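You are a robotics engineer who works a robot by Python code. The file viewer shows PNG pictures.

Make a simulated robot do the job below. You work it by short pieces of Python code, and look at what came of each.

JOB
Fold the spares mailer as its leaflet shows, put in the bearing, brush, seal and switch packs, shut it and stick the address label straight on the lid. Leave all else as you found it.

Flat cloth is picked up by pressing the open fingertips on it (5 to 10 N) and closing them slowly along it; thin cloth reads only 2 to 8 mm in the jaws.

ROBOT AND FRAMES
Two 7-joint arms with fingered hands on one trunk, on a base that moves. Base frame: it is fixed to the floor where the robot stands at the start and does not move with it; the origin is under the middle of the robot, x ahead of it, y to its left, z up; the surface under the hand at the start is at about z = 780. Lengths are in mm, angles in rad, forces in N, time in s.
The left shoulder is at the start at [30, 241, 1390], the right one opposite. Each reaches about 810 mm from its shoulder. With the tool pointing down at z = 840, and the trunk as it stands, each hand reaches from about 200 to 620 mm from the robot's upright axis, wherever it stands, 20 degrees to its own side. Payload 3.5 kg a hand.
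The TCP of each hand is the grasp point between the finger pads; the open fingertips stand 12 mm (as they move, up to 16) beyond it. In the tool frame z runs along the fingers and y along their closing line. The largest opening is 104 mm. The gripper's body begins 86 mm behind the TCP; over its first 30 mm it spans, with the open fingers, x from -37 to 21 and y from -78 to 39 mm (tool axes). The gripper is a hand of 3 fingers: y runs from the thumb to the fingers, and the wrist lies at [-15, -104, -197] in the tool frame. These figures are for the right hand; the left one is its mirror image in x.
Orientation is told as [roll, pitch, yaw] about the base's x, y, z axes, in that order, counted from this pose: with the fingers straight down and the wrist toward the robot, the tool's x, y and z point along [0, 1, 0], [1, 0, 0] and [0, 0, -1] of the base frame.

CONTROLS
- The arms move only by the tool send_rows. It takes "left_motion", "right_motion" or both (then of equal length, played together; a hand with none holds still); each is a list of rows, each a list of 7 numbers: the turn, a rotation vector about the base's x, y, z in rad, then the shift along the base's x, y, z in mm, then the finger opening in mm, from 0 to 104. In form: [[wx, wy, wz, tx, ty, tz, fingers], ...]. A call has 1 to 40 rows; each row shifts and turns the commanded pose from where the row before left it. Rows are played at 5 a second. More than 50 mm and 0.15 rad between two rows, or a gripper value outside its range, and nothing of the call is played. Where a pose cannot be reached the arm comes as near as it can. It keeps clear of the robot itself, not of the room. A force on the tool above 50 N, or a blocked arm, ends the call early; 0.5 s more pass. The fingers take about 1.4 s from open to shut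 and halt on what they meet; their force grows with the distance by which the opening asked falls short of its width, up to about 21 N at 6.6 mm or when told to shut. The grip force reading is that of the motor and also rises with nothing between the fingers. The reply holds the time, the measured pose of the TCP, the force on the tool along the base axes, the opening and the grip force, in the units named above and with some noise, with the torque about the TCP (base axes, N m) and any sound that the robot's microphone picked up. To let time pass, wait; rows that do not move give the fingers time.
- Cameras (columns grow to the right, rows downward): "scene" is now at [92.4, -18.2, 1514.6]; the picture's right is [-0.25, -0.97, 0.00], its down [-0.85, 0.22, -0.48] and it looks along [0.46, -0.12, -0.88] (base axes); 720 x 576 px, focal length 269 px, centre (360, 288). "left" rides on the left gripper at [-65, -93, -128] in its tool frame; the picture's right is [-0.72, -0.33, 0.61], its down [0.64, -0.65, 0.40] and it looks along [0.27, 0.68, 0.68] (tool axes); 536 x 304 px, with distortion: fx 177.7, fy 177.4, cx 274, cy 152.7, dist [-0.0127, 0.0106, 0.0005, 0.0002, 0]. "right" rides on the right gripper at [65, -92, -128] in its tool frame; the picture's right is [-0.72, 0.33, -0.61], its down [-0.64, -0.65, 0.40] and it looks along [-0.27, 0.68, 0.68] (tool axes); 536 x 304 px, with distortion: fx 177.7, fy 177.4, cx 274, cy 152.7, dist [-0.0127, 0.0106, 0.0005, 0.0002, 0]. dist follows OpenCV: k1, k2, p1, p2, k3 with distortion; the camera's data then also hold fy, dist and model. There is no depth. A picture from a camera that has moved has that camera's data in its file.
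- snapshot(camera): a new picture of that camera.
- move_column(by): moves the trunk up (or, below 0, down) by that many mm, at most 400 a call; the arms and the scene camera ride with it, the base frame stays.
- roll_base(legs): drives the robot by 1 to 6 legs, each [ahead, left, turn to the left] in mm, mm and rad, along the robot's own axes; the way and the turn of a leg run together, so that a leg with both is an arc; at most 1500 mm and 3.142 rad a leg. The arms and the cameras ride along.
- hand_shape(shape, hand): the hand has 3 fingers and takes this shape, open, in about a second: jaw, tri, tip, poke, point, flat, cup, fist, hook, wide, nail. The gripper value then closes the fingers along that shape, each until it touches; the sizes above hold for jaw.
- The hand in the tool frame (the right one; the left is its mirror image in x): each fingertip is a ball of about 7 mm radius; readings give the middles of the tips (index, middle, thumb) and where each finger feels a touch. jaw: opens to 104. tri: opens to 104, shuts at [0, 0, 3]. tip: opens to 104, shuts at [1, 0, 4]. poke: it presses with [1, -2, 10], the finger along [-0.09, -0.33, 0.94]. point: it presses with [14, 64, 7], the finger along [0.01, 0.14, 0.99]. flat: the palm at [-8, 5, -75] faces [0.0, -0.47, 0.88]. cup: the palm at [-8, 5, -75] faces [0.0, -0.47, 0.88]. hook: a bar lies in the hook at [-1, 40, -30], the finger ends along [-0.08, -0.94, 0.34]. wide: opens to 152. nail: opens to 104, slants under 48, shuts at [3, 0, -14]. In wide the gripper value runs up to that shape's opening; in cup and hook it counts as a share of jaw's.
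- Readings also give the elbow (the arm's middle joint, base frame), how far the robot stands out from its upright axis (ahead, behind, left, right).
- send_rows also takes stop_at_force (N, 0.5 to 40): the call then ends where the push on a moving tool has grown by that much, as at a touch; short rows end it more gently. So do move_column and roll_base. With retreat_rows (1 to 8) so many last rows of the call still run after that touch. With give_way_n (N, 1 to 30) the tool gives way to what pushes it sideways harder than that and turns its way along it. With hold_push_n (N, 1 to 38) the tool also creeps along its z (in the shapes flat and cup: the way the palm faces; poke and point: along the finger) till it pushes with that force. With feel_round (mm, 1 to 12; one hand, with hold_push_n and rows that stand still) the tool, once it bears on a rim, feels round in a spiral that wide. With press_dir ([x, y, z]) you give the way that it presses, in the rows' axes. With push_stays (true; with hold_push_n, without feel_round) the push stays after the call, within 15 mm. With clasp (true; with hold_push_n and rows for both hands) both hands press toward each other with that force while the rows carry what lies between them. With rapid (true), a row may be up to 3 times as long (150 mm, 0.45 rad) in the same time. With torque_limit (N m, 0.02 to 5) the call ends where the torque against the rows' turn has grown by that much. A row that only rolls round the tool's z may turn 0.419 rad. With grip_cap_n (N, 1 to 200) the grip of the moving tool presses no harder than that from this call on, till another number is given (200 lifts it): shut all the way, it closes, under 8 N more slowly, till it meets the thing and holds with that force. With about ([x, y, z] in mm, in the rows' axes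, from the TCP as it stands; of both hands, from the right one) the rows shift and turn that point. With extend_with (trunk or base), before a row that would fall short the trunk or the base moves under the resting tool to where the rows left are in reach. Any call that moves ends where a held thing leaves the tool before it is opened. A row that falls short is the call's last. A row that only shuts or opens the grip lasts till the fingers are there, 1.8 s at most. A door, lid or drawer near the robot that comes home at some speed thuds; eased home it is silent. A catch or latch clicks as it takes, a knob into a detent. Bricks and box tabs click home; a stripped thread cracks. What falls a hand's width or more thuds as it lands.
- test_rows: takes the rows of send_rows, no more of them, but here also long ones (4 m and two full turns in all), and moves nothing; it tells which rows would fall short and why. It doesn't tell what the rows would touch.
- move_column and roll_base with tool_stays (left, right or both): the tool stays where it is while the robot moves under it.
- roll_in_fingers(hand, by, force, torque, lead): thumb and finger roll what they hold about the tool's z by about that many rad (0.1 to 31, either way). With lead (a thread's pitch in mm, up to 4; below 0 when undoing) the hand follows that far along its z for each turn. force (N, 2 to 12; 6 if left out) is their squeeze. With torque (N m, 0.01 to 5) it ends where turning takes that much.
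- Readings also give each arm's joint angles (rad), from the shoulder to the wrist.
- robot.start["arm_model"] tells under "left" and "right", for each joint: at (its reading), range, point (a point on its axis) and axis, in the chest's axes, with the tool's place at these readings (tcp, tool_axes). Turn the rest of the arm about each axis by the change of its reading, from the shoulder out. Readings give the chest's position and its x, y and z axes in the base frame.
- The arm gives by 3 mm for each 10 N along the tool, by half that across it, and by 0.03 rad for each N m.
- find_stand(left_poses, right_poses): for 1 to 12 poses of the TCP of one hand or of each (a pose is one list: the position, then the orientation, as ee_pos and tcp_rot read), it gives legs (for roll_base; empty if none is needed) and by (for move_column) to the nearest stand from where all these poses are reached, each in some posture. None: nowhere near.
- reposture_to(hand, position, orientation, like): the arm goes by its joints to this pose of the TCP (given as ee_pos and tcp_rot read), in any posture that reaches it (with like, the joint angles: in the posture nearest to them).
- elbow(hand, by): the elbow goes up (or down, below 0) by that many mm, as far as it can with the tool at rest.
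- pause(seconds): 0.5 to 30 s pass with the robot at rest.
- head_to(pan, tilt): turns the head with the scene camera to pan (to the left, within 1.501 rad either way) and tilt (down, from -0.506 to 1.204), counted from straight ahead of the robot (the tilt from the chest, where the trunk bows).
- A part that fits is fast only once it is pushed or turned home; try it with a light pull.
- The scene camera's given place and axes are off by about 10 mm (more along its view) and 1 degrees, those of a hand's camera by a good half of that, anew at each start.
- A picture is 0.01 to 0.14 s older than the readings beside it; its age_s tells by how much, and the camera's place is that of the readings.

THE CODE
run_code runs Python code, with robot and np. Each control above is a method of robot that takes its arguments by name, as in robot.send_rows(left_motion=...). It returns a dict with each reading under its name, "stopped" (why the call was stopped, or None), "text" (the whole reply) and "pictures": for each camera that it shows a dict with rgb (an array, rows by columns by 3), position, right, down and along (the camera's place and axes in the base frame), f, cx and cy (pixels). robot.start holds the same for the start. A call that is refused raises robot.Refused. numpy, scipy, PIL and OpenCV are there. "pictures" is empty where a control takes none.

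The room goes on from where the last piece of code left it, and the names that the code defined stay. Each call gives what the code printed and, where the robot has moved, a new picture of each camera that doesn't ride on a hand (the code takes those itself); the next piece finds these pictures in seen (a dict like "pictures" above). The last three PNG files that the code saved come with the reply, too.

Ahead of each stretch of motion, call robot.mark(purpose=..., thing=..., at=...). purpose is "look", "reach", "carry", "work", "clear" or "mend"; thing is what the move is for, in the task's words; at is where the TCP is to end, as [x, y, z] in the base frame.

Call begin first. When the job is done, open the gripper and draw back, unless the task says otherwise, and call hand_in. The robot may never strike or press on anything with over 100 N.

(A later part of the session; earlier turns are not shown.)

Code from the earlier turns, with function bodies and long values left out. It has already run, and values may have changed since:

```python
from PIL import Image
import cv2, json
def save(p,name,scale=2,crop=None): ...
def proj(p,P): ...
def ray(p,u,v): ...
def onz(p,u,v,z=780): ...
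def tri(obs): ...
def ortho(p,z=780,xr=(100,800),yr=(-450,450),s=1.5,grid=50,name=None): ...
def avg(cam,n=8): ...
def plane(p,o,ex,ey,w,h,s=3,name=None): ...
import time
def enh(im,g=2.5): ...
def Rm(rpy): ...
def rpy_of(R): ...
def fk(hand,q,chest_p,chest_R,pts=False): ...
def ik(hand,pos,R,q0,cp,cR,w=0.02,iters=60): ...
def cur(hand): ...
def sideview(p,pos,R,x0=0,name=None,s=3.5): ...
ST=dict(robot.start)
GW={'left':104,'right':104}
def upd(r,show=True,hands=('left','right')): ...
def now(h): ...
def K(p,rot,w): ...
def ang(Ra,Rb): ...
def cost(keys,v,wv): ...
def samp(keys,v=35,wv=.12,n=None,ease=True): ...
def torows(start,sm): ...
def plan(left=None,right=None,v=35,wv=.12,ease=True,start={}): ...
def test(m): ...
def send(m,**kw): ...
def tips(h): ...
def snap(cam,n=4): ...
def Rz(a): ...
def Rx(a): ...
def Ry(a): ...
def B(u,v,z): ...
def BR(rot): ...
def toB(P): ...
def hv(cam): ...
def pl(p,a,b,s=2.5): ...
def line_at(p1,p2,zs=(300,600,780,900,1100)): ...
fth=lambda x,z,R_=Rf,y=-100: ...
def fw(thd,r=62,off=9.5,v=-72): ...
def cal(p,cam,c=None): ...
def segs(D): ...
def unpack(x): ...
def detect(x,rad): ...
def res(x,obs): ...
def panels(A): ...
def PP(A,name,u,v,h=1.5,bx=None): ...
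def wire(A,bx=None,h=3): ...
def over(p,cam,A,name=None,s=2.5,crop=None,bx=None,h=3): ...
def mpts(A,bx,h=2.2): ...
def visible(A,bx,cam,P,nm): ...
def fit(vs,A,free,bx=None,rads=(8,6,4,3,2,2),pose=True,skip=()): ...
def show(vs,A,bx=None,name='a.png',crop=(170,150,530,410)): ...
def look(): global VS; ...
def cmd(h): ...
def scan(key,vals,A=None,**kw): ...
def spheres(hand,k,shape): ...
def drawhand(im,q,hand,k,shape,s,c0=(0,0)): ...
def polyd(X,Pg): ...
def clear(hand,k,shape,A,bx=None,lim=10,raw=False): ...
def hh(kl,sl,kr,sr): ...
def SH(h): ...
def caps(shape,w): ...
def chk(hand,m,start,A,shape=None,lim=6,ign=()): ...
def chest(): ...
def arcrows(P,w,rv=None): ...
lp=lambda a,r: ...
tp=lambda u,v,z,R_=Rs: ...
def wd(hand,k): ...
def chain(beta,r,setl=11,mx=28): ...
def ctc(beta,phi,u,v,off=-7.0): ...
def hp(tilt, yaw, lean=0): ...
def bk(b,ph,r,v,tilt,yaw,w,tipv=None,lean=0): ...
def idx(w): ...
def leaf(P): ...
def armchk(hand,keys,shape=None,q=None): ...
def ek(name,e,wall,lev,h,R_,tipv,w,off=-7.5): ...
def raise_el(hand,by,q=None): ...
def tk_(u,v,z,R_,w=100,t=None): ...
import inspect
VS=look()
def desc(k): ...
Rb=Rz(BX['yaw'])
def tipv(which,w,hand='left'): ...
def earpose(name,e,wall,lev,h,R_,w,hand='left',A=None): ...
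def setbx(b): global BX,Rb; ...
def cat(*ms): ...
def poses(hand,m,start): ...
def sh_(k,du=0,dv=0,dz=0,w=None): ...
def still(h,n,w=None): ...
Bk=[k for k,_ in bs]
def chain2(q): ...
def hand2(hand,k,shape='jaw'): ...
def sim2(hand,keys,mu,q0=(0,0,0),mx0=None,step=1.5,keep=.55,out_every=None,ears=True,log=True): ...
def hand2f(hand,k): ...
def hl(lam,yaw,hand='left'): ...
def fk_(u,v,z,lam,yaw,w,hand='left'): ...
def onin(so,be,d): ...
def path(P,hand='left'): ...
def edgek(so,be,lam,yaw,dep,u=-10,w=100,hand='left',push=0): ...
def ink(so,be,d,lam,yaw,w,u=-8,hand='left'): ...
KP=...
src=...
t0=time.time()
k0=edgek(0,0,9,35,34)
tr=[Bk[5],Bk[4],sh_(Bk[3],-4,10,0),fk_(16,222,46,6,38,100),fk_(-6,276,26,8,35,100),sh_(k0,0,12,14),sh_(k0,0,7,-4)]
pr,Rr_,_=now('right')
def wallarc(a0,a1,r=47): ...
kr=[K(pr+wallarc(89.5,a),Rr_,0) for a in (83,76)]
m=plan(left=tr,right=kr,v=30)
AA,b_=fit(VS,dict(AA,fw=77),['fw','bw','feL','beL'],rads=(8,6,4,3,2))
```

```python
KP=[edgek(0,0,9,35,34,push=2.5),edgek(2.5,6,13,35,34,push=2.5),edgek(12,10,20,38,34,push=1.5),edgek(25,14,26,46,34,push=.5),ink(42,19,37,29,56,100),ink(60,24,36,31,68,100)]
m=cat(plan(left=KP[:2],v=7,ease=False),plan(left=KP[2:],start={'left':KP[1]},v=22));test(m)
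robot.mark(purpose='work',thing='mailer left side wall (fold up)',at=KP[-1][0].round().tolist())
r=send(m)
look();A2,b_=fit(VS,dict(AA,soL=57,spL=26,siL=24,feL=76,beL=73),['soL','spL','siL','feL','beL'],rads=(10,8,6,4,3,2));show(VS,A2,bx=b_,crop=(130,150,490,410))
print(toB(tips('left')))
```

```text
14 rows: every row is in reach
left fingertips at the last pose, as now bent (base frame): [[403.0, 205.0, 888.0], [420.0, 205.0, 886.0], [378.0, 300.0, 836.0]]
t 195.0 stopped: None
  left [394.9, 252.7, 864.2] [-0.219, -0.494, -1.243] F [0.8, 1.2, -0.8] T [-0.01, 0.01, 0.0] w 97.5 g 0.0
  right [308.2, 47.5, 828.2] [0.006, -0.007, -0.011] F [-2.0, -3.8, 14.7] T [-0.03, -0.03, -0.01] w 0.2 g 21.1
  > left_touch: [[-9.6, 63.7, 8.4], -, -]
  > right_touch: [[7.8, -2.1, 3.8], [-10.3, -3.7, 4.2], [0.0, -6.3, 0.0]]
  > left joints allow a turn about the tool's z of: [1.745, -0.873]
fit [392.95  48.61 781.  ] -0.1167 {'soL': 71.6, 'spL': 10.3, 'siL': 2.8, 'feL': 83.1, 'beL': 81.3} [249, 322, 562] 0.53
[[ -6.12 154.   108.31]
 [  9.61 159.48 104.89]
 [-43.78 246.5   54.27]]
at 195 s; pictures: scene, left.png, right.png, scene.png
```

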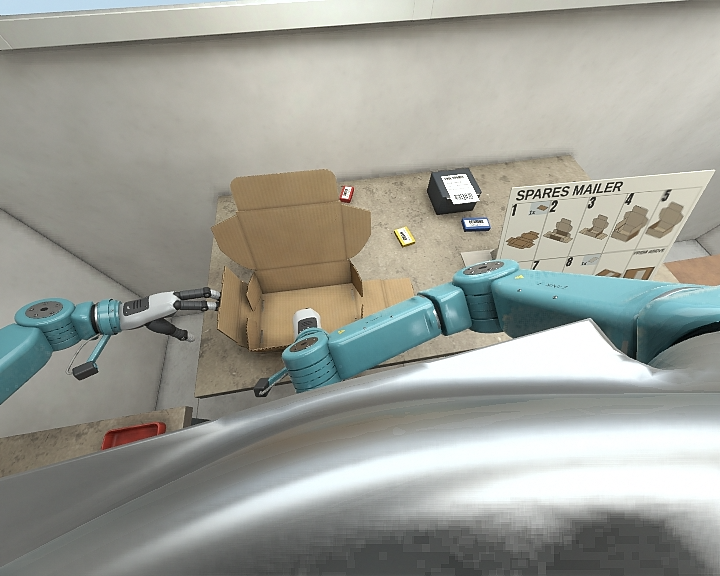

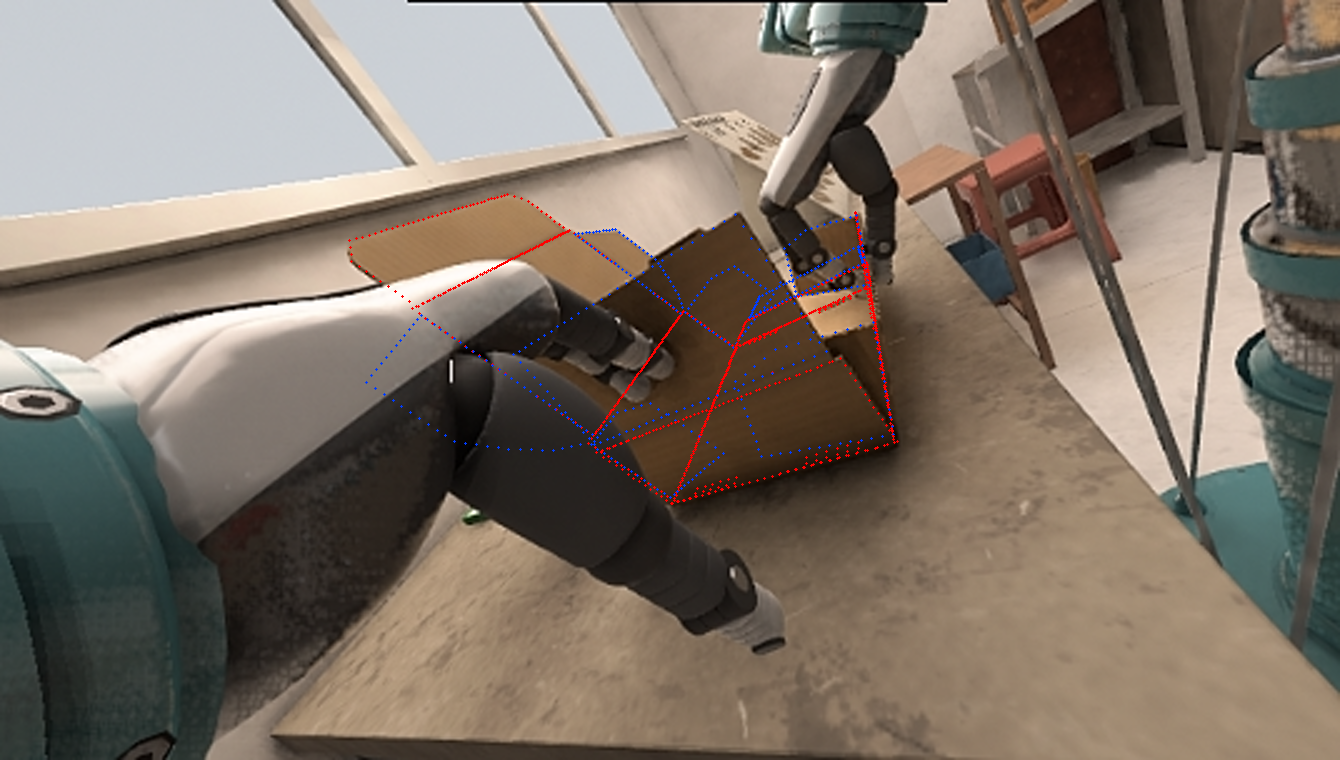

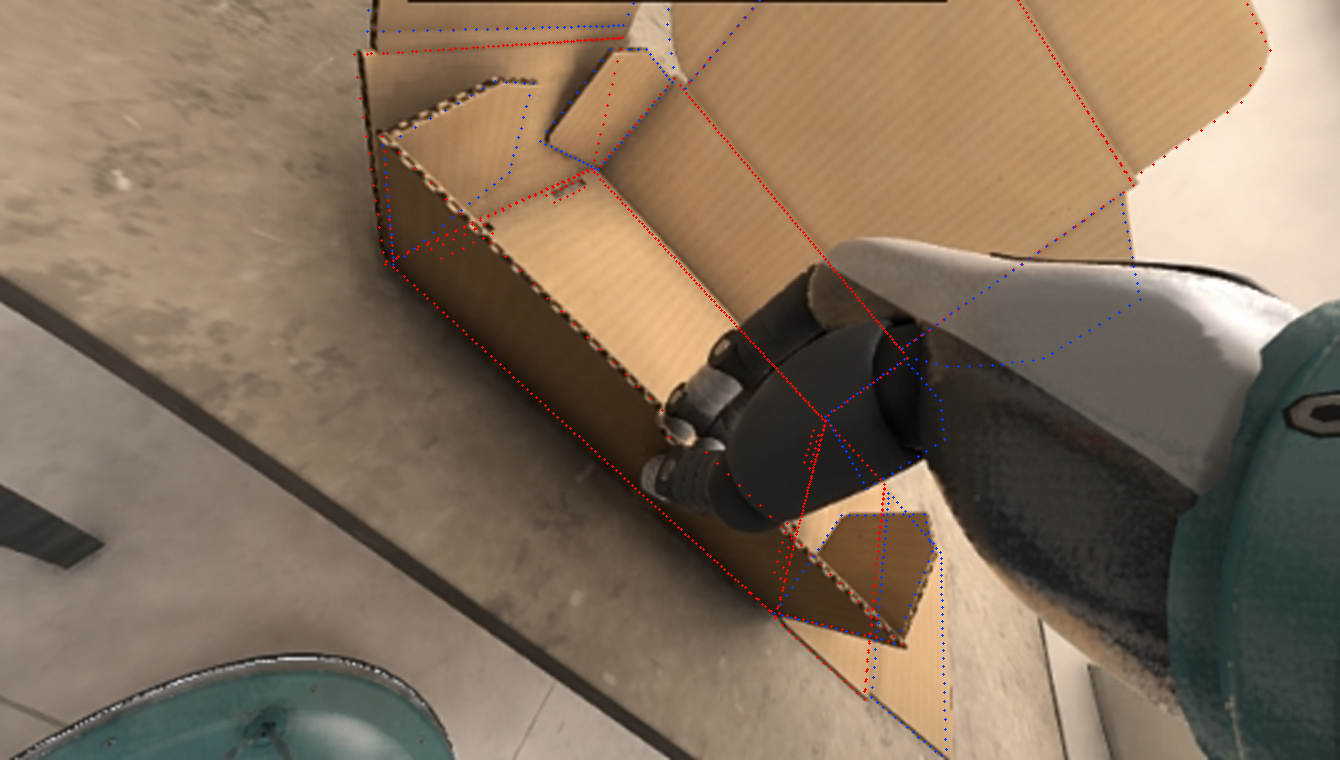

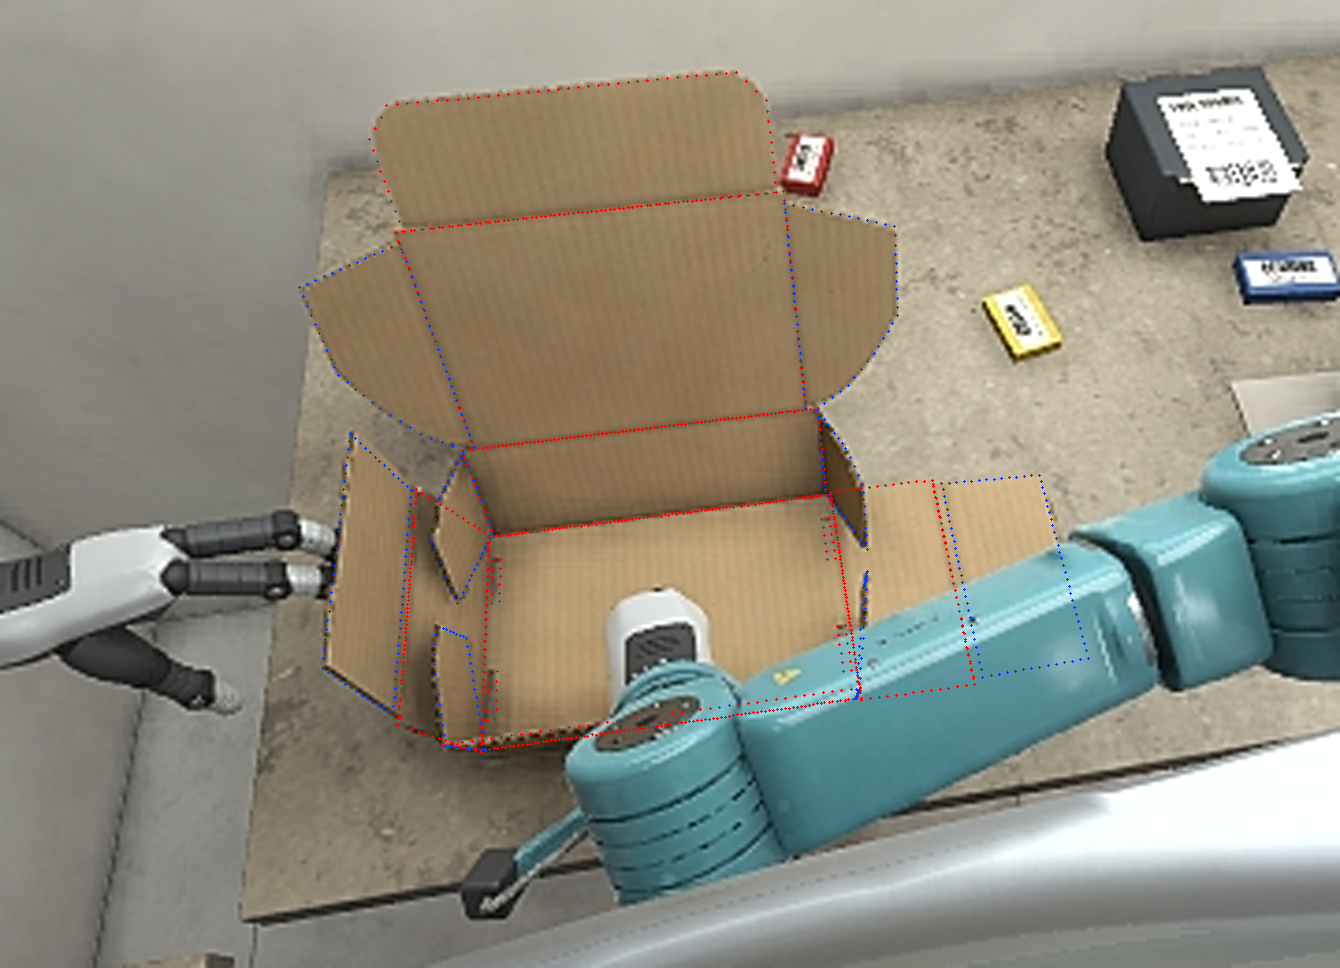

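```python
setbx(b_);AA=A2
def ft(F_,T_,u=-6,yaw=90,hand='left'):
    d=np.array(T_,float)-F_;lam=np.degrees(np.arctan2(-d[1],d[0]));return fk_(u,F_[0],F_[1],lam,yaw,max(0,np.hypot(*d)-15),hand)
KA=[ink(82,11,32,32,78,100),ink(90,17,33,33,88,100),ink(90,26,33,34,90,86)]
KB=[ft(onin(90,36,34),(143,58)),ft(onin(90,46,36),(133,50))]
for k in KA+KB: print(toB(k[0]+k[1]@tipv('i',k[2])).round(),toB(k[0]+k[1]@tipv('t',k[2])).round(),round(k[2]),wd('left',k),hh(k,'jaw',now('right'),'jaw'),clear('left',k,'jaw',dict(AA,soL=90,spL=45,siL=45),lim=12))
pr,Rr_,_=now('right')
kr=[K(pr+wallarc(76.4,a),Rr_,0) for a in (85,89.5,90)]
m=plan(left=KA,right=kr,v=16);m2=plan(left=KB,start={'left':KA[-1]},v=10);test(cat(m,m2))
robot.mark(purpose='work',thing='mailer left side wall (up, inner wall rolled over)',at=KB[-1][0].round().tolist())
r=send(m)
r=send(m2,stop_at_force=14)
look();A2,b_=fit(VS,dict(AA,fw=89,soL=89,spL=48,siL=42,feL=90,beL=95),['fw','bw','soL','spL','siL','beL'],rads=(10,8,6,4,3,2));show(VS,A2,bx=b_,crop=(130,150,490,410))
print(toB(tips('left')))
```

```text
[ -8. 131. 114.] [-26. 228.  55.] 100 508.2 118.2 {}
[ -8. 107. 114.] [ -6. 204.  52.] 100 521.4 96.3 {}
[ -8.  97. 108.] [ -2. 181.  52.] 86 523.1 87.6 {}
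[-6. 87. 99.] [ -0. 144.  59.] 54 523.7 80.8 {'siL': (10.3, [11, 34, 4])}
[-6. 80. 87.] [  0. 134.  51.] 50 523.0 75.7 {'feL': (6.1, [0, -33, 3]), 'beL': (9.3, [0, -33, 3]), 'soL': (3.6, [0, -33, 3]), 'siL': (-1.7, [11, 32, 4])}
11 rows: every row is in reach
left fingertips at the last pose, as now bent (base frame): [[393.0, 109.0, 883.0], [409.0, 106.0, 882.0], [410.0, 202.0, 819.0]]
right fingertips at the last pose, as now bent (base frame): [[320.0, 51.0, 821.0], [319.0, 34.0, 821.0], [307.0, 45.0, 821.0]]
t 196.7 stopped: None
  left [407.6, 190.9, 865.6] [0.005, -0.601, -1.696] F [0.5, 2.0, 3.3] T [-0.23, 0.02, 0.06] w 29.8 g 0.1
  right [315.0, 48.1, 829.3] [0.008, -0.001, -0.009] F [-5.1, -1.2, 13.9] T [0.0, 0.05, -0.04] w 0.2 g 21.1
  > left_touch: [-, [7.3, 46.1, 12.1], -]
  > right_touch: [[3.6, -2.1, 3.1], [-10.9, -3.9, 2.9], [-1.5, -6.6, 2.5]]
  > left joints allow a turn about the tool's z of: [1.571, -1.222]
  > right joints allow a turn about the tool's z of: [0.698, -1.745]
t 199.1 stopped: None
  left [404.9, 157.7, 858.7] [0.009, -0.617, -1.703] F [0.1, 3.7, 9.4] T [-0.32, -0.02, 0.05] w 44.7 g 0.0
  right [317.8, 47.2, 830.1] [0.008, -0.003, -0.011] F [-3.5, -1.0, 13.1] T [-0.02, 0.04, -0.01] w 0.2 g 20.9
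  > left_touch: [[-10.3, 32.3, 12.0], [7.7, 27.9, 10.0], -]
  > right_touch: [[3.8, -2.2, 2.8], [-8.8, -2.7, 3.4], [-1.9, -6.1, 1.8]]
  > left joints allow a turn about the tool's z of: [1.571, -1.222]
fit [395.5   46.52 781.  ] -0.1425 {'fw': 84.7, 'bw': 70.3, 'soL': 92.0, 'spL': 33.2, 'siL': 57.2, 'beL': 92.0} [190, 241, 458] 0.58
[[ -7.03  81.49  92.35]
 [  9.68  83.69  93.24]
 [ -0.23 128.22  62.63]]
at 200 s; pictures: scene, left.png, right.png, scene.png
```

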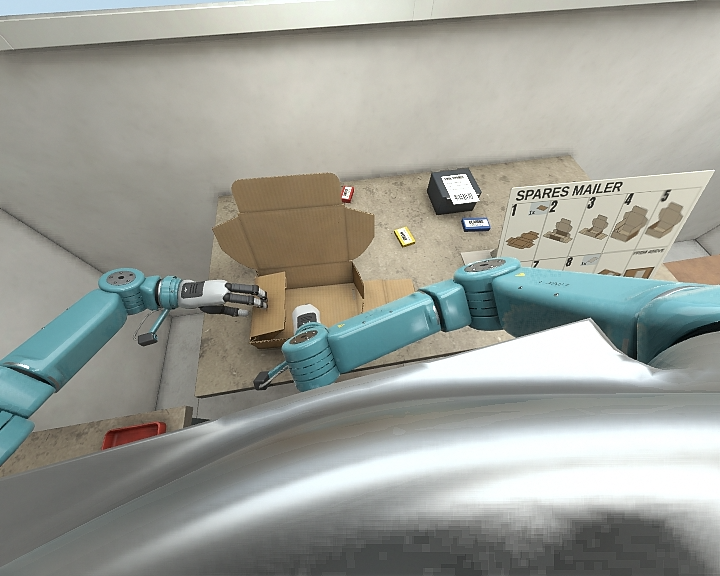

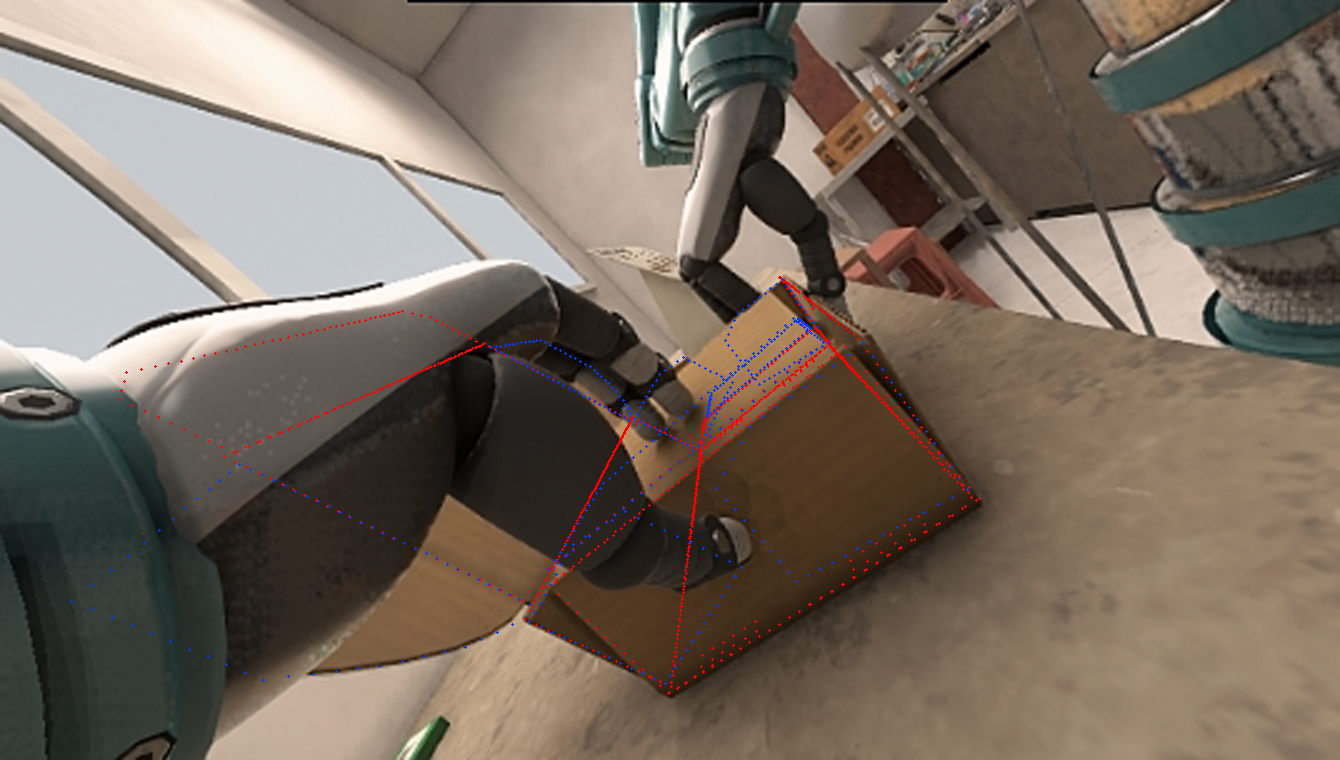

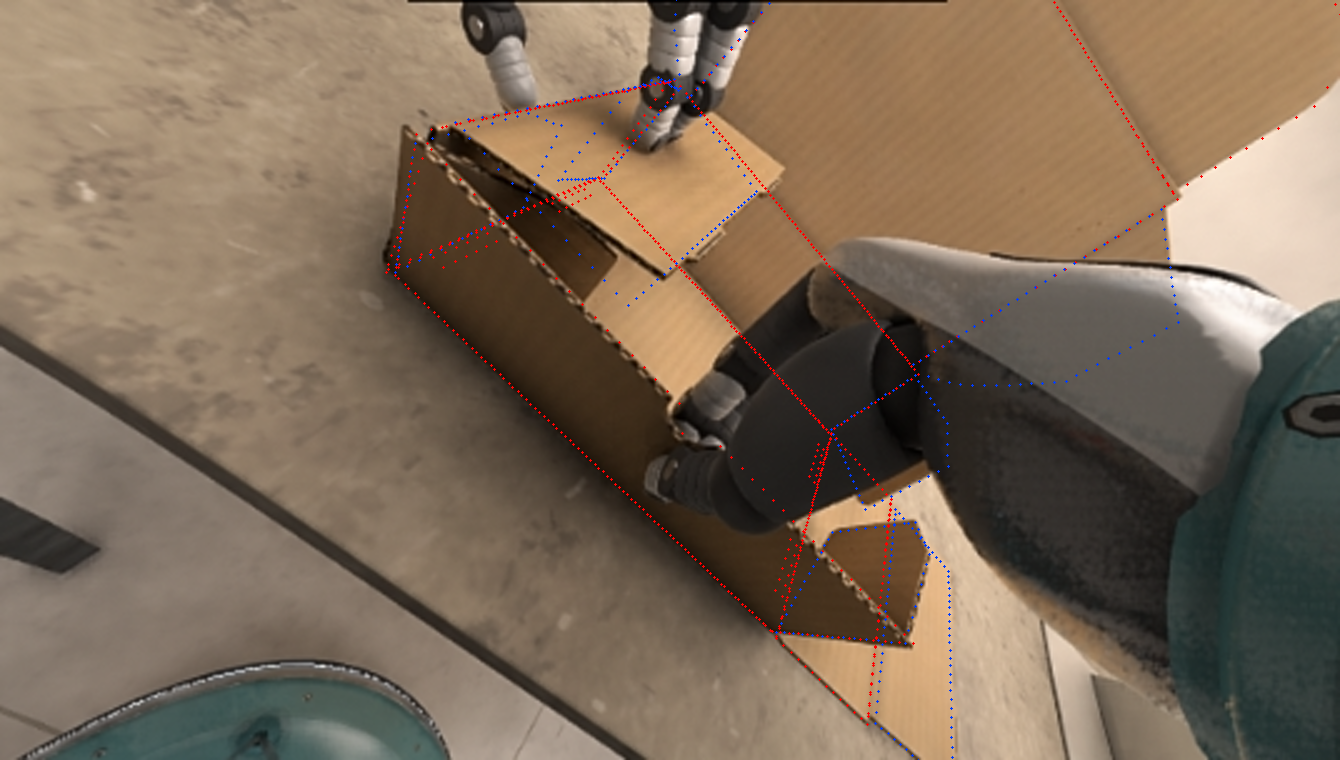

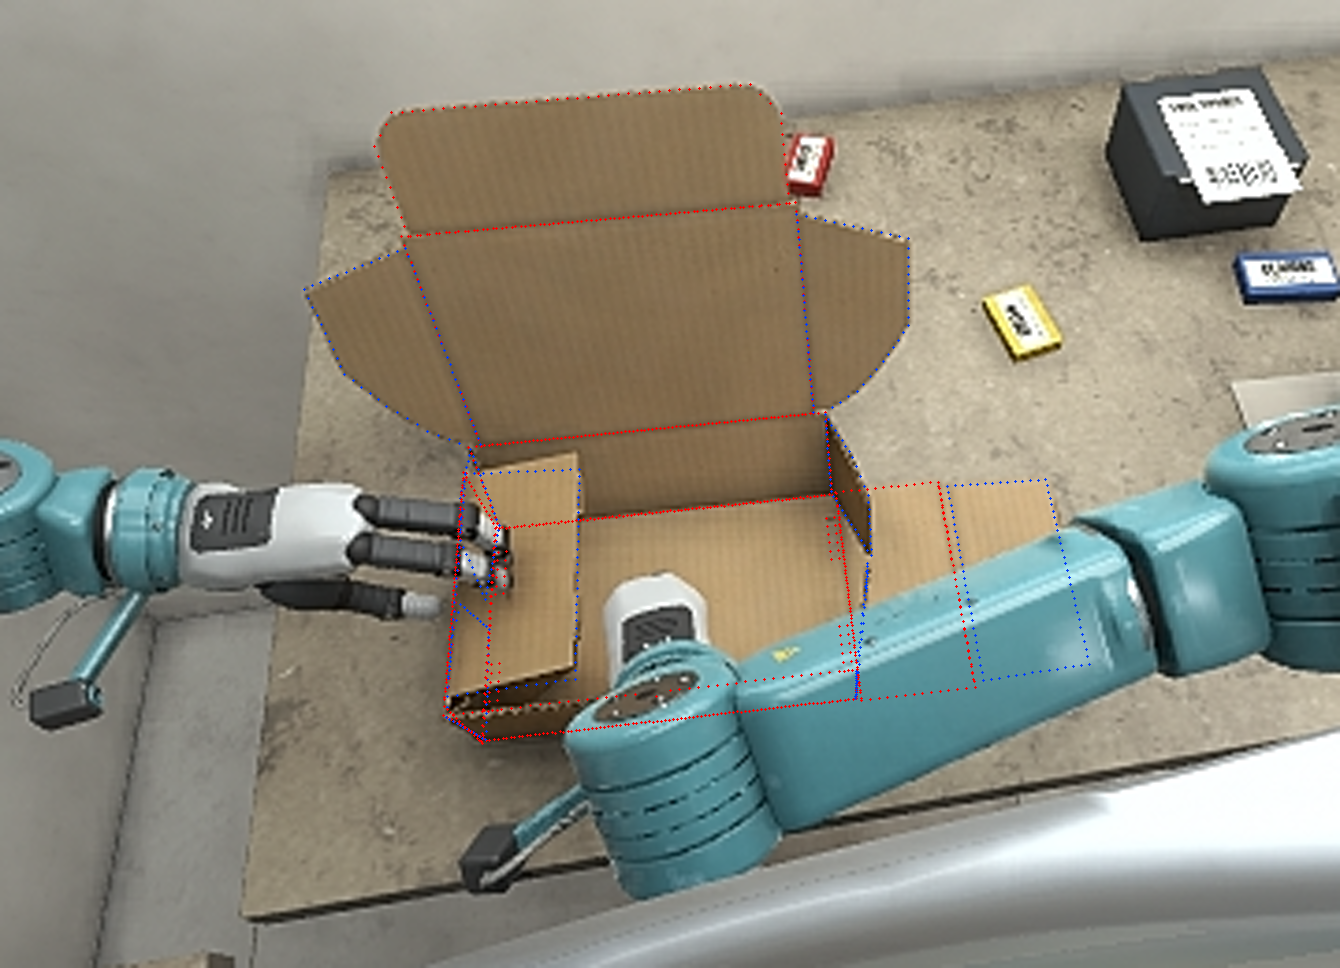

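```python
for g in ((40,36),(55,22),(25,50)):
    A3,b3=fit(VS,dict(A2,soL=90,spL=g[0],siL=g[1],feL=92),['fw','bw','soL','spL','siL','feL'],bx=b_,rads=(5,4,3,2))
p=VS[1][0];a=over(p,'right',A3,s=7,crop=(140,20,330,130),bx=b3,h=1.5);b=cv2.resize(p['rgb'][20:130,140:330],None,fx=7,fy=7,interpolation=cv2.INTER_CUBIC)
Image.fromarray(np.vstack([a,b])).save('a.png')
r=upd(robot.pause(seconds=1.0))
```

```text
fit [395.3   46.53 781.  ] -0.142 {'fw': 84.9, 'bw': 70.2, 'soL': 92.1, 'spL': 31.5, 'siL': 43.2, 'feL': 92.8} [179, 251, 463] 0.59
fit [395.31  46.51 781.  ] -0.1418 {'fw': 84.9, 'bw': 70.2, 'soL': 92.1, 'spL': 31.5, 'siL': 43.3, 'feL': 92.9} [180, 252, 463] 0.59
fit [395.29  46.52 781.  ] -0.142 {'fw': 84.9, 'bw': 70.2, 'soL': 92.2, 'spL': 30.2, 'siL': 44.5, 'feL': 93.0} [180, 252, 463] 0.6
t 201.0 stopped: None
  left [404.8, 158.3, 856.4] [0.007, -0.616, -1.7] F [0.8, 6.1, 7.8] T [-0.25, -0.03, 0.05] w 49.4 g 0.1
  right [318.0, 47.3, 830.1] [0.005, -0.003, -0.011] F [-2.8, -1.8, 13.2] T [0.01, 0.06, -0.02] w 0.2 g 21.1
  > left_mean force: [0.19, 5.3, 7.24]
  > left_touch: [-, [8.8, 31.4, 11.7], -]
  > right_mean force: [-2.49, -1.99, 13.41]
  > right_touch: [[3.6, -1.1, 2.8], [-9.2, -3.5, 2.9], [-1.9, -6.3, 2.2]]
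at 201 s; pictures: scene, a.png
```

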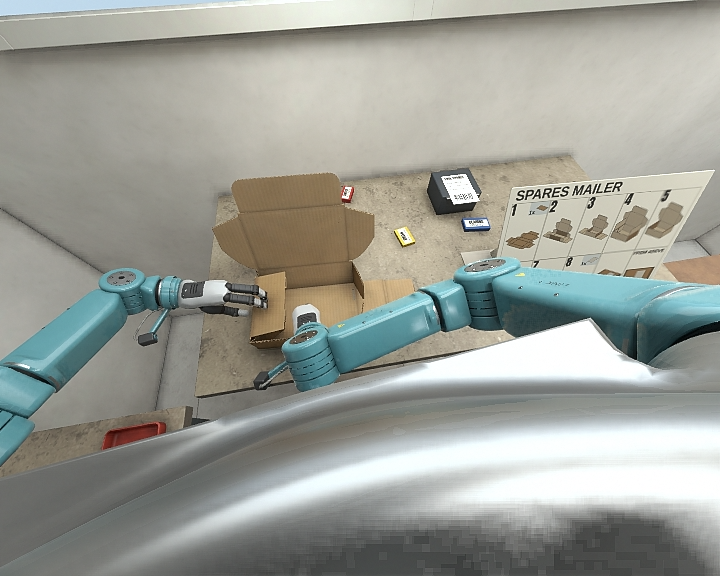

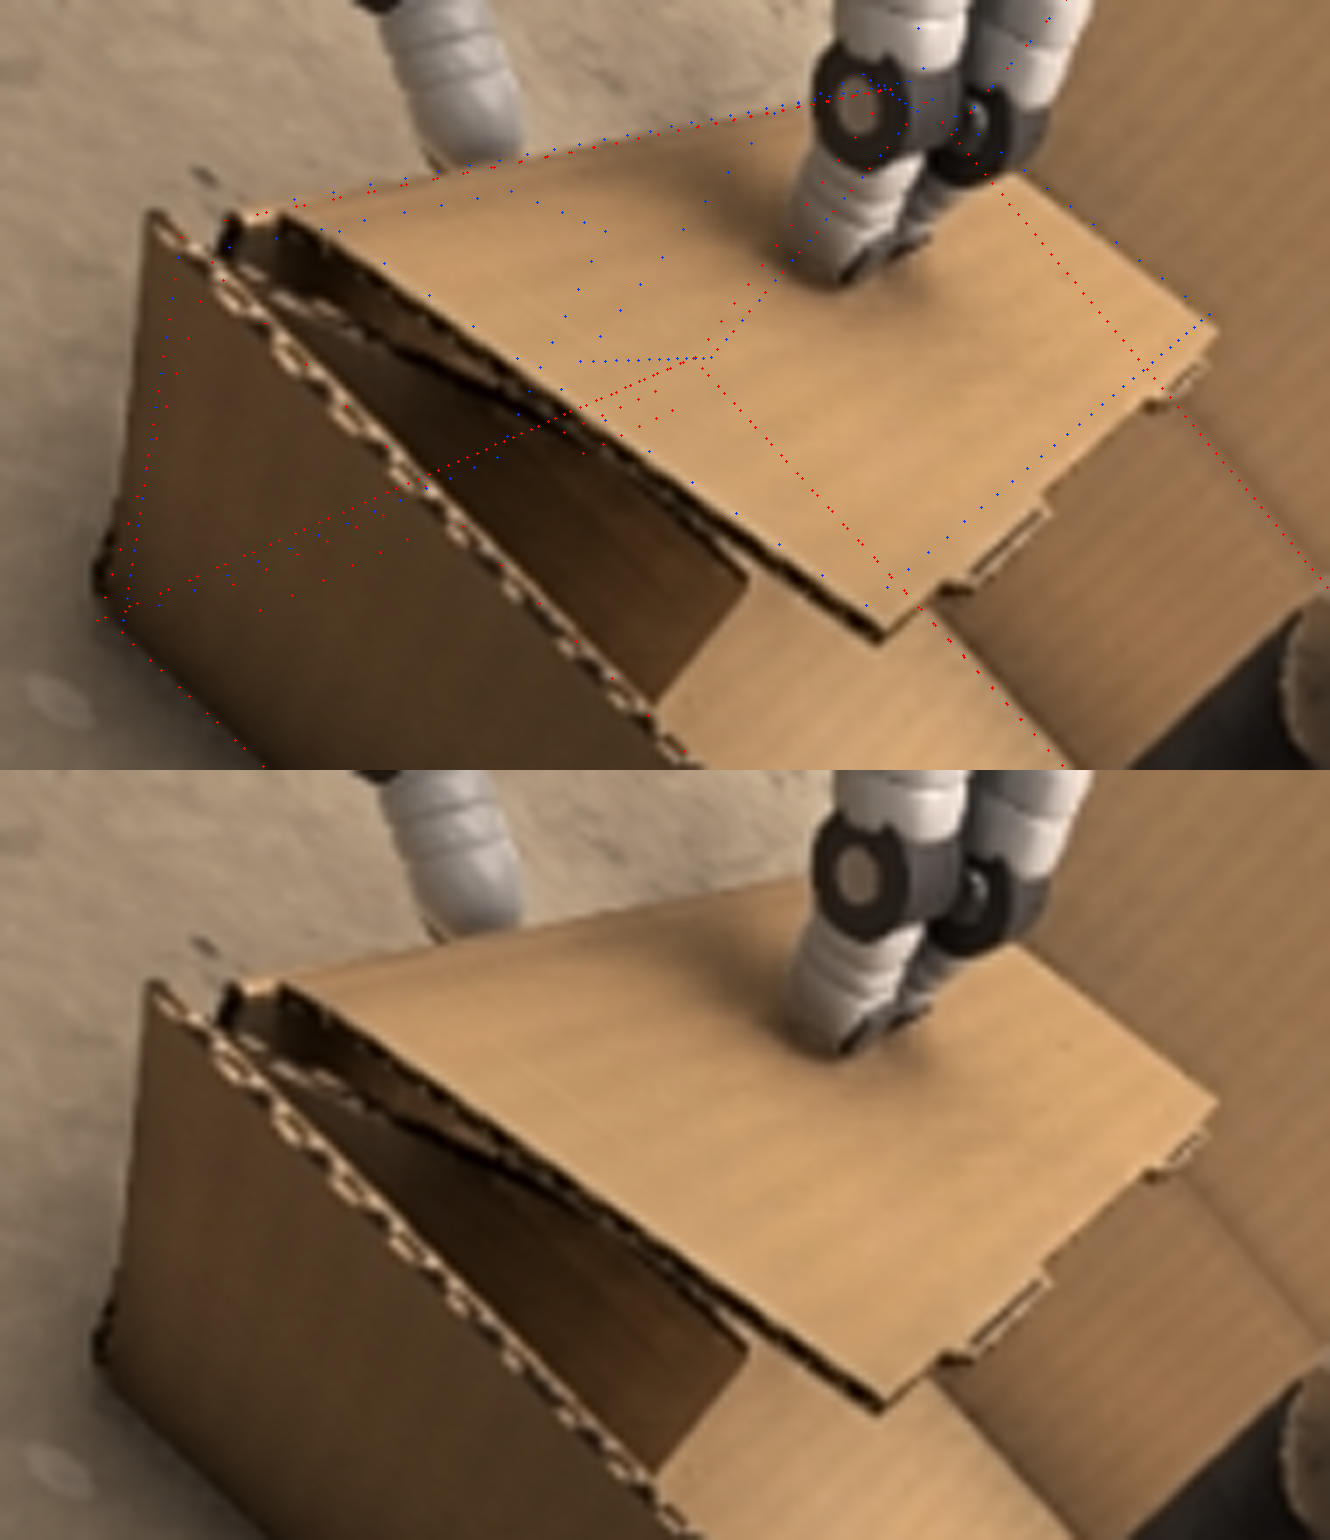

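```python
setbx(b3);AA=A3
look();AA,b_=fit(VS,AA,['fw','bw','soL','spL','siL','feL'],rads=(5,4,3,2));setbx(b_)
print(toB(tips('left')),toB(cmd('left')[0]),toB(now('left')[0]))
for bw in (66,70,75,80,85,90): print(bw,[toB(PP(dict(AA,bw=bw,beL=92),'beL',u,v)).round(1) for u,v in ((147,117.5),(145,165),(132,190))])
print(chain2(np.radians([AA['soL'],AA['spL'],AA['siL']]))[0])
```

```text
fit [395.28  46.7  781.  ] -0.143 {'fw': 84.8, 'bw': 70.2, 'soL': 92.6, 'spL': 26.2, 'siL': 48.3, 'feL': 93.7} [189, 252, 459] 0.51
[[-11.86  83.39  90.03]
 [  5.23  83.57  90.83]
 [ -7.02 137.11  54.19]] [ -6.47 110.14  71.72] [ -6.49 111.82  75.4 ]
66 [array([105.1, 117.5,  66.1]), array([ 60.9, 115.8,  83.6]), array([ 32.8, 115. ,  81.9])]
70 [array([100.5, 117.5,  67.9]), array([ 55.2, 115.8,  82.3]), array([ 27.3, 115. ,  78.6])]
75 [array([ 94.6, 117.5,  69.8]), array([ 48.2, 115.8,  80.1]), array([ 20.7, 115. ,  74.1])]
80 [array([ 88.6, 117.5,  71.1]), array([ 41.5, 115.8,  77.4]), array([ 14.6, 115. ,  68.9])]
85 [array([ 82.5, 117.5,  71.9]), array([ 35. , 115.8,  74.1]), array([  9. , 115. ,  63.3])]
90 [array([ 76.3, 117.5,  72.2]), array([ 28.8, 115.8,  70.2]), array([  3.8, 115. ,  57.2])]
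[[120.5    1.5 ]
 [117.08  75.42]
 [114.09  80.85]
 [ 44.86  96.62]]
at 201 s; pictures: scene
```

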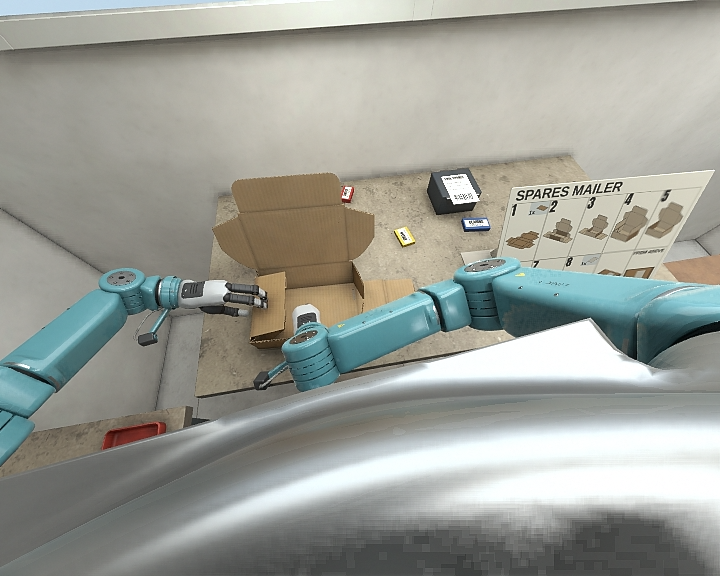

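```python
c0=cmd('left');print(toB(c0[0]+c0[1]@tipv('i',c0[2])),toB(c0[0]+c0[1]@tipv('t',c0[2])))
KB=[ft(np.array([80,77.]),(130,48),u=-10),ft(np.array([80,66.]),(127,44),u=-10)]
print([desc(k) for k in KB])
m=plan(left=KB,start={'left':c0},v=5,wv=.06);test(m)
r=send(m,stop_at_force=9)
look();A2,b_=fit(VS,dict(AA,spL=45,siL=55),['fw','bw','soL','spL','siL'],rads=(12,8,6,4,3,2));show(VS,A2,bx=b_,crop=(130,150,490,410))
print(toB(tips('left')))
```

```text
[-12.06  81.95  87.27] [ -6.81 135.57  50.65]
[([-4.0, 106.3, 65.8], [-0.0, -30.0, -90.0], 42.8013840664737), ([-4.0, 104.5, 58.4], [0.0, -25.0, -90.0], 36.894122981316485)]
5 rows: every row is in reach
left fingertips at the last pose, as now bent (base frame): [[396.0, 121.0, 849.0], [413.0, 119.0, 849.0], [410.0, 179.0, 823.0]]
t 202.2 stopped: stopped in row 3 (left hand): the force on the tool changed by as much as was asked; the commanded pose now lies on the row's line, as far along as the tool got
  left [408.1, 155.8, 860.3] [0.008, -0.582, -1.715] F [0.7, 3.5, 6.1] T [-0.07, 0.01, 0.0] w 30.7 g 4.6
  right [318.2, 46.4, 830.9] [0.005, -0.007, -0.01] F [-2.2, -2.1, 2.2] T [-0.02, 0.01, 0.02] w 0.2 g 21.1
  > left_touch: [[-9.5, 19.3, 11.1], [7.1, 19.0, 10.7], [-0.4, -9.8, 4.5]]
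  > right_touch: [[4.2, -1.0, 3.8], [-11.6, -2.9, 4.8], [-2.3, -6.9, 2.5]]
  > left joints allow a turn about the tool's z of: [1.571, -1.047]
  > stopped in row 3 (left hand): the force on the tool changed by as much as was asked; the commanded pose now lies on the row's line, as far along as the tool got
fit [397.81  45.47 781.  ] -0.1483 {'fw': 82.8, 'bw': 74.6, 'soL': 90.5, 'spL': 27.1, 'siL': 70.2} [206, 225, 463] 0.55
[[ -7.67  92.3   87.79]
 [  8.14  90.41  88.22]
 [ -2.54 121.63  69.97]]
at 203 s; pictures: scene, left.png, right.png, scene.png
```

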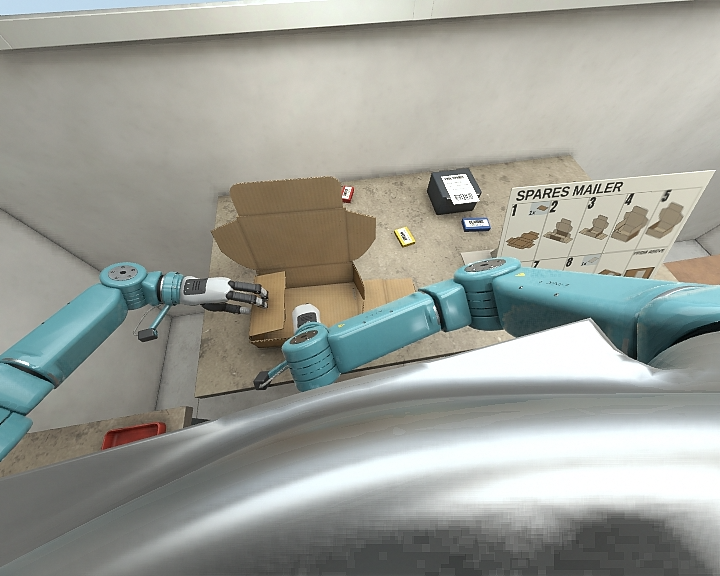

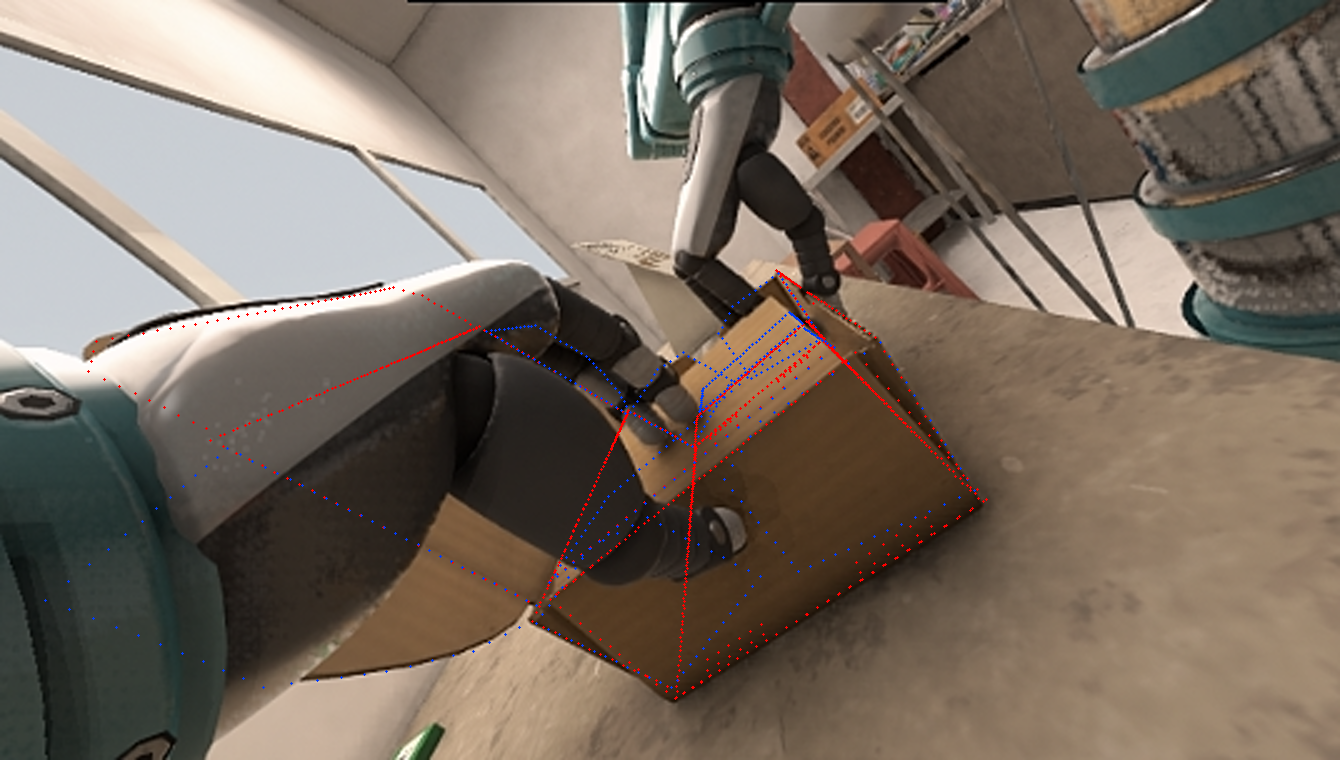

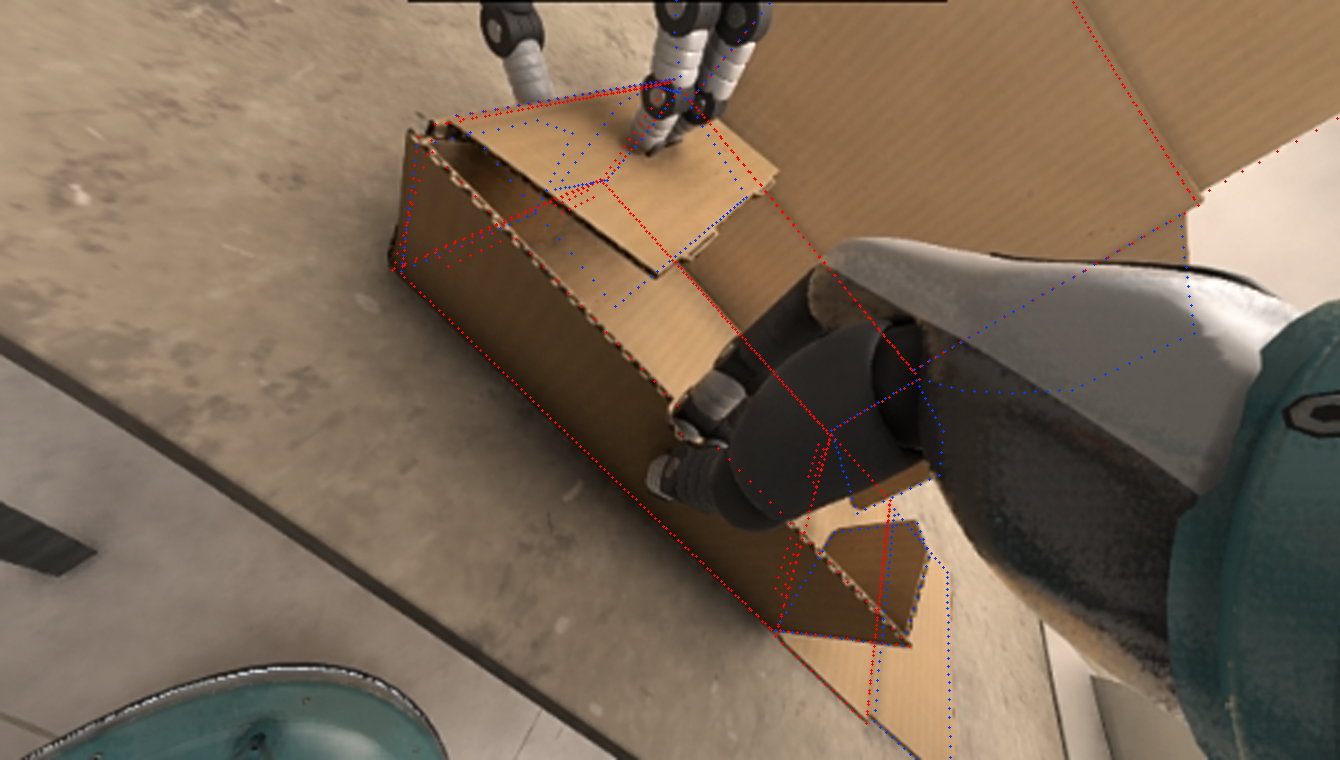

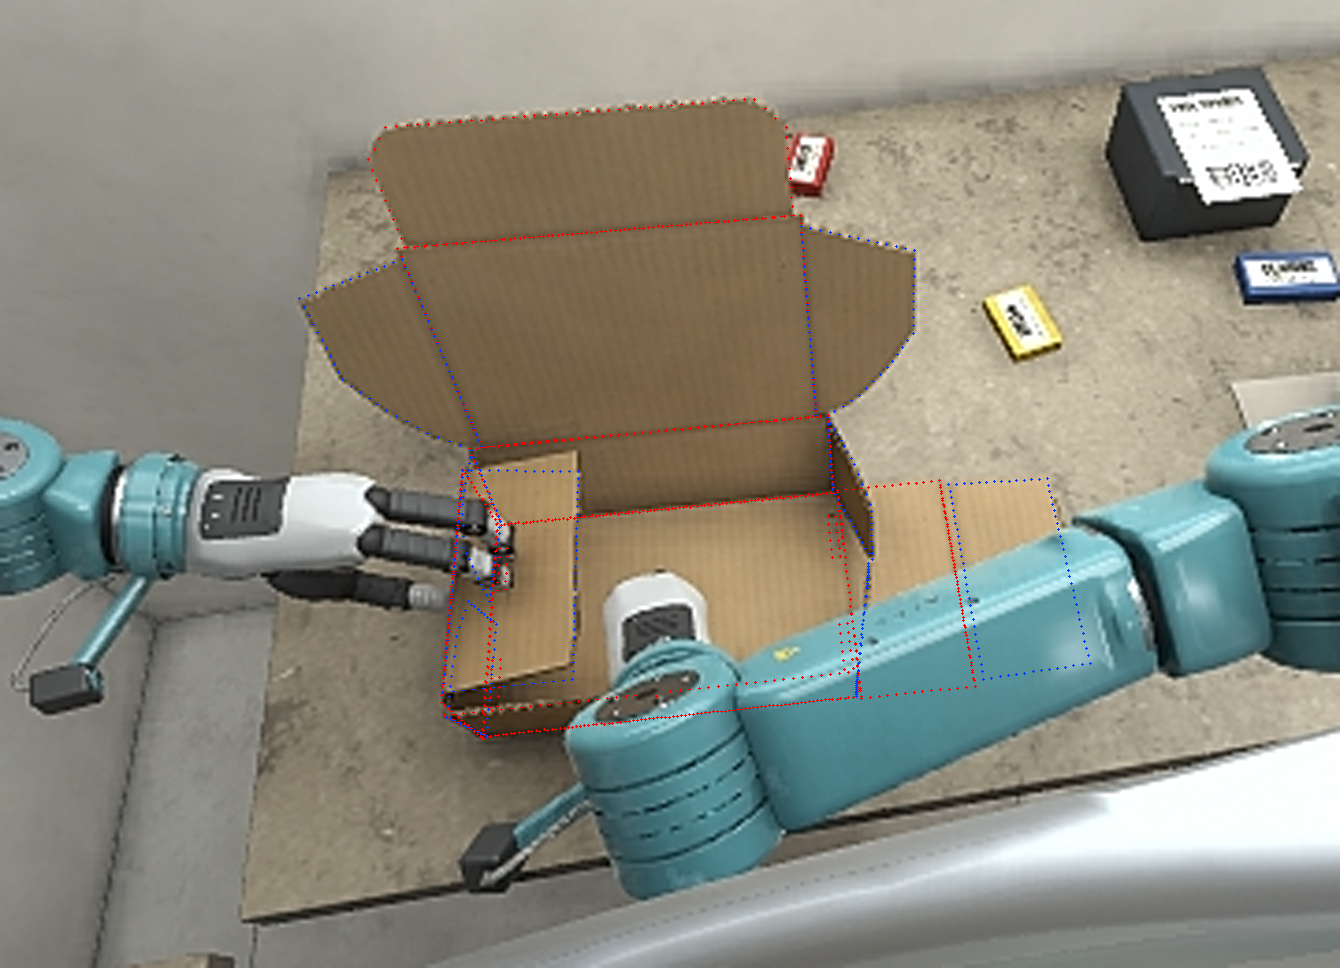

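```python
A3,b3=fit(VS,dict(A2,spL=30,siL=48),['fw','bw','soL','spL','siL'],bx=b_,rads=(5,4,3,2))
setbx(b3);AA=A3
print(chain2(np.radians([AA['soL'],AA['spL'],AA['siL']]))[0],ST['left_fingertips'],GW)
print(r['text'])
c0=cmd('left');print(toB(c0[0]),toB(now('left')[0]))
```

```text
fit [397.85  45.46 781.  ] -0.1483 {'fw': 82.8, 'bw': 74.6, 'soL': 90.6, 'spL': 26.3, 'siL': 51.9} [181, 231, 458] 0.52
[[120.5    1.5 ]
 [119.69  75.5 ]
 [116.89  81.03]
 [ 47.26  94.88]] [[-4.8, 19.3, 2.5], [11.0, 21.1, 3.3], [0.3, -15.0, 1.3]] {'left': 36.894122981316485, 'right': 0.0}
time: 202.2
left_ee_pos: [408.1, 155.8, 860.3]
left_tcp_rot: [0.008, -0.582, -1.715]
left_wrist_force: [0.7, 3.5, 6.1]
left_torque: [-0.07, 0.01, 0.0]
left_width: 30.7
left_grip_force: 4.6
left_shape: jaw
left_fingertips: [[-4.8, 19.3, 2.5], [11.0, 21.1, 3.3], [0.3, -15.0, 1.3]]
left_touch: [[-9.5, 19.3, 11.1], [7.1, 19.0, 10.7], [-0.4, -9.8, 4.5]]
left_joint angles: [0.672, 0.672, -0.942, 1.136, 2.251, -1.272, -1.862]
left_elbow: [202.7, 411.2, 1080.7]
right_ee_pos: [318.2, 46.4, 830.9]
right_tcp_rot: [0.005, -0.007, -0.01]
right_wrist_force: [-2.2, -2.1, 2.2]
right_torque: [-0.02, 0.01, 0.02]
right_width: 0.2
right_grip_force: 21.1
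right_shape: jaw
right_fingertips: [[3.9, 3.9, 2.7], [-11.0, 0.8, 4.2], [-0.6, -10.0, 1.8]]
right_touch: [[4.2, -1.0, 3.8], [-11.6, -2.9, 4.8], [-2.3, -6.9, 2.5]]
right_joint angles: [0.77, 0.115, -1.679, 1.799, 0.03, -1.682, 1.695]
right_elbow: [236.9, -247.5, 1040.9]
left joints allow a turn about the tool's z of: [1.571, -1.047]
trunk travel left (down, up): [-374.0, 380.0]
robot x, y, heading: [0.2, -4.5, 0.001]
stands out: [496.0, 240.0, 483.0, 307.0]
chest position: [26.1, 0.2, 1280.1]
chest axes: [[0.9972, 0.0, -0.0754], [0.0, 1.0, 0.0002], [0.0754, -0.0002, 0.9972]]
head pan, tilt: [-0.255, 1.073]
stopped in row 3 (left hand): the force on the tool changed by as much as was asked; the commanded pose now lies on the row's line, as far along as the tool got
[ -8.16 107.78  75.98] [ -6.17 110.65  79.3 ]
at 203 s; pictures: scene
```

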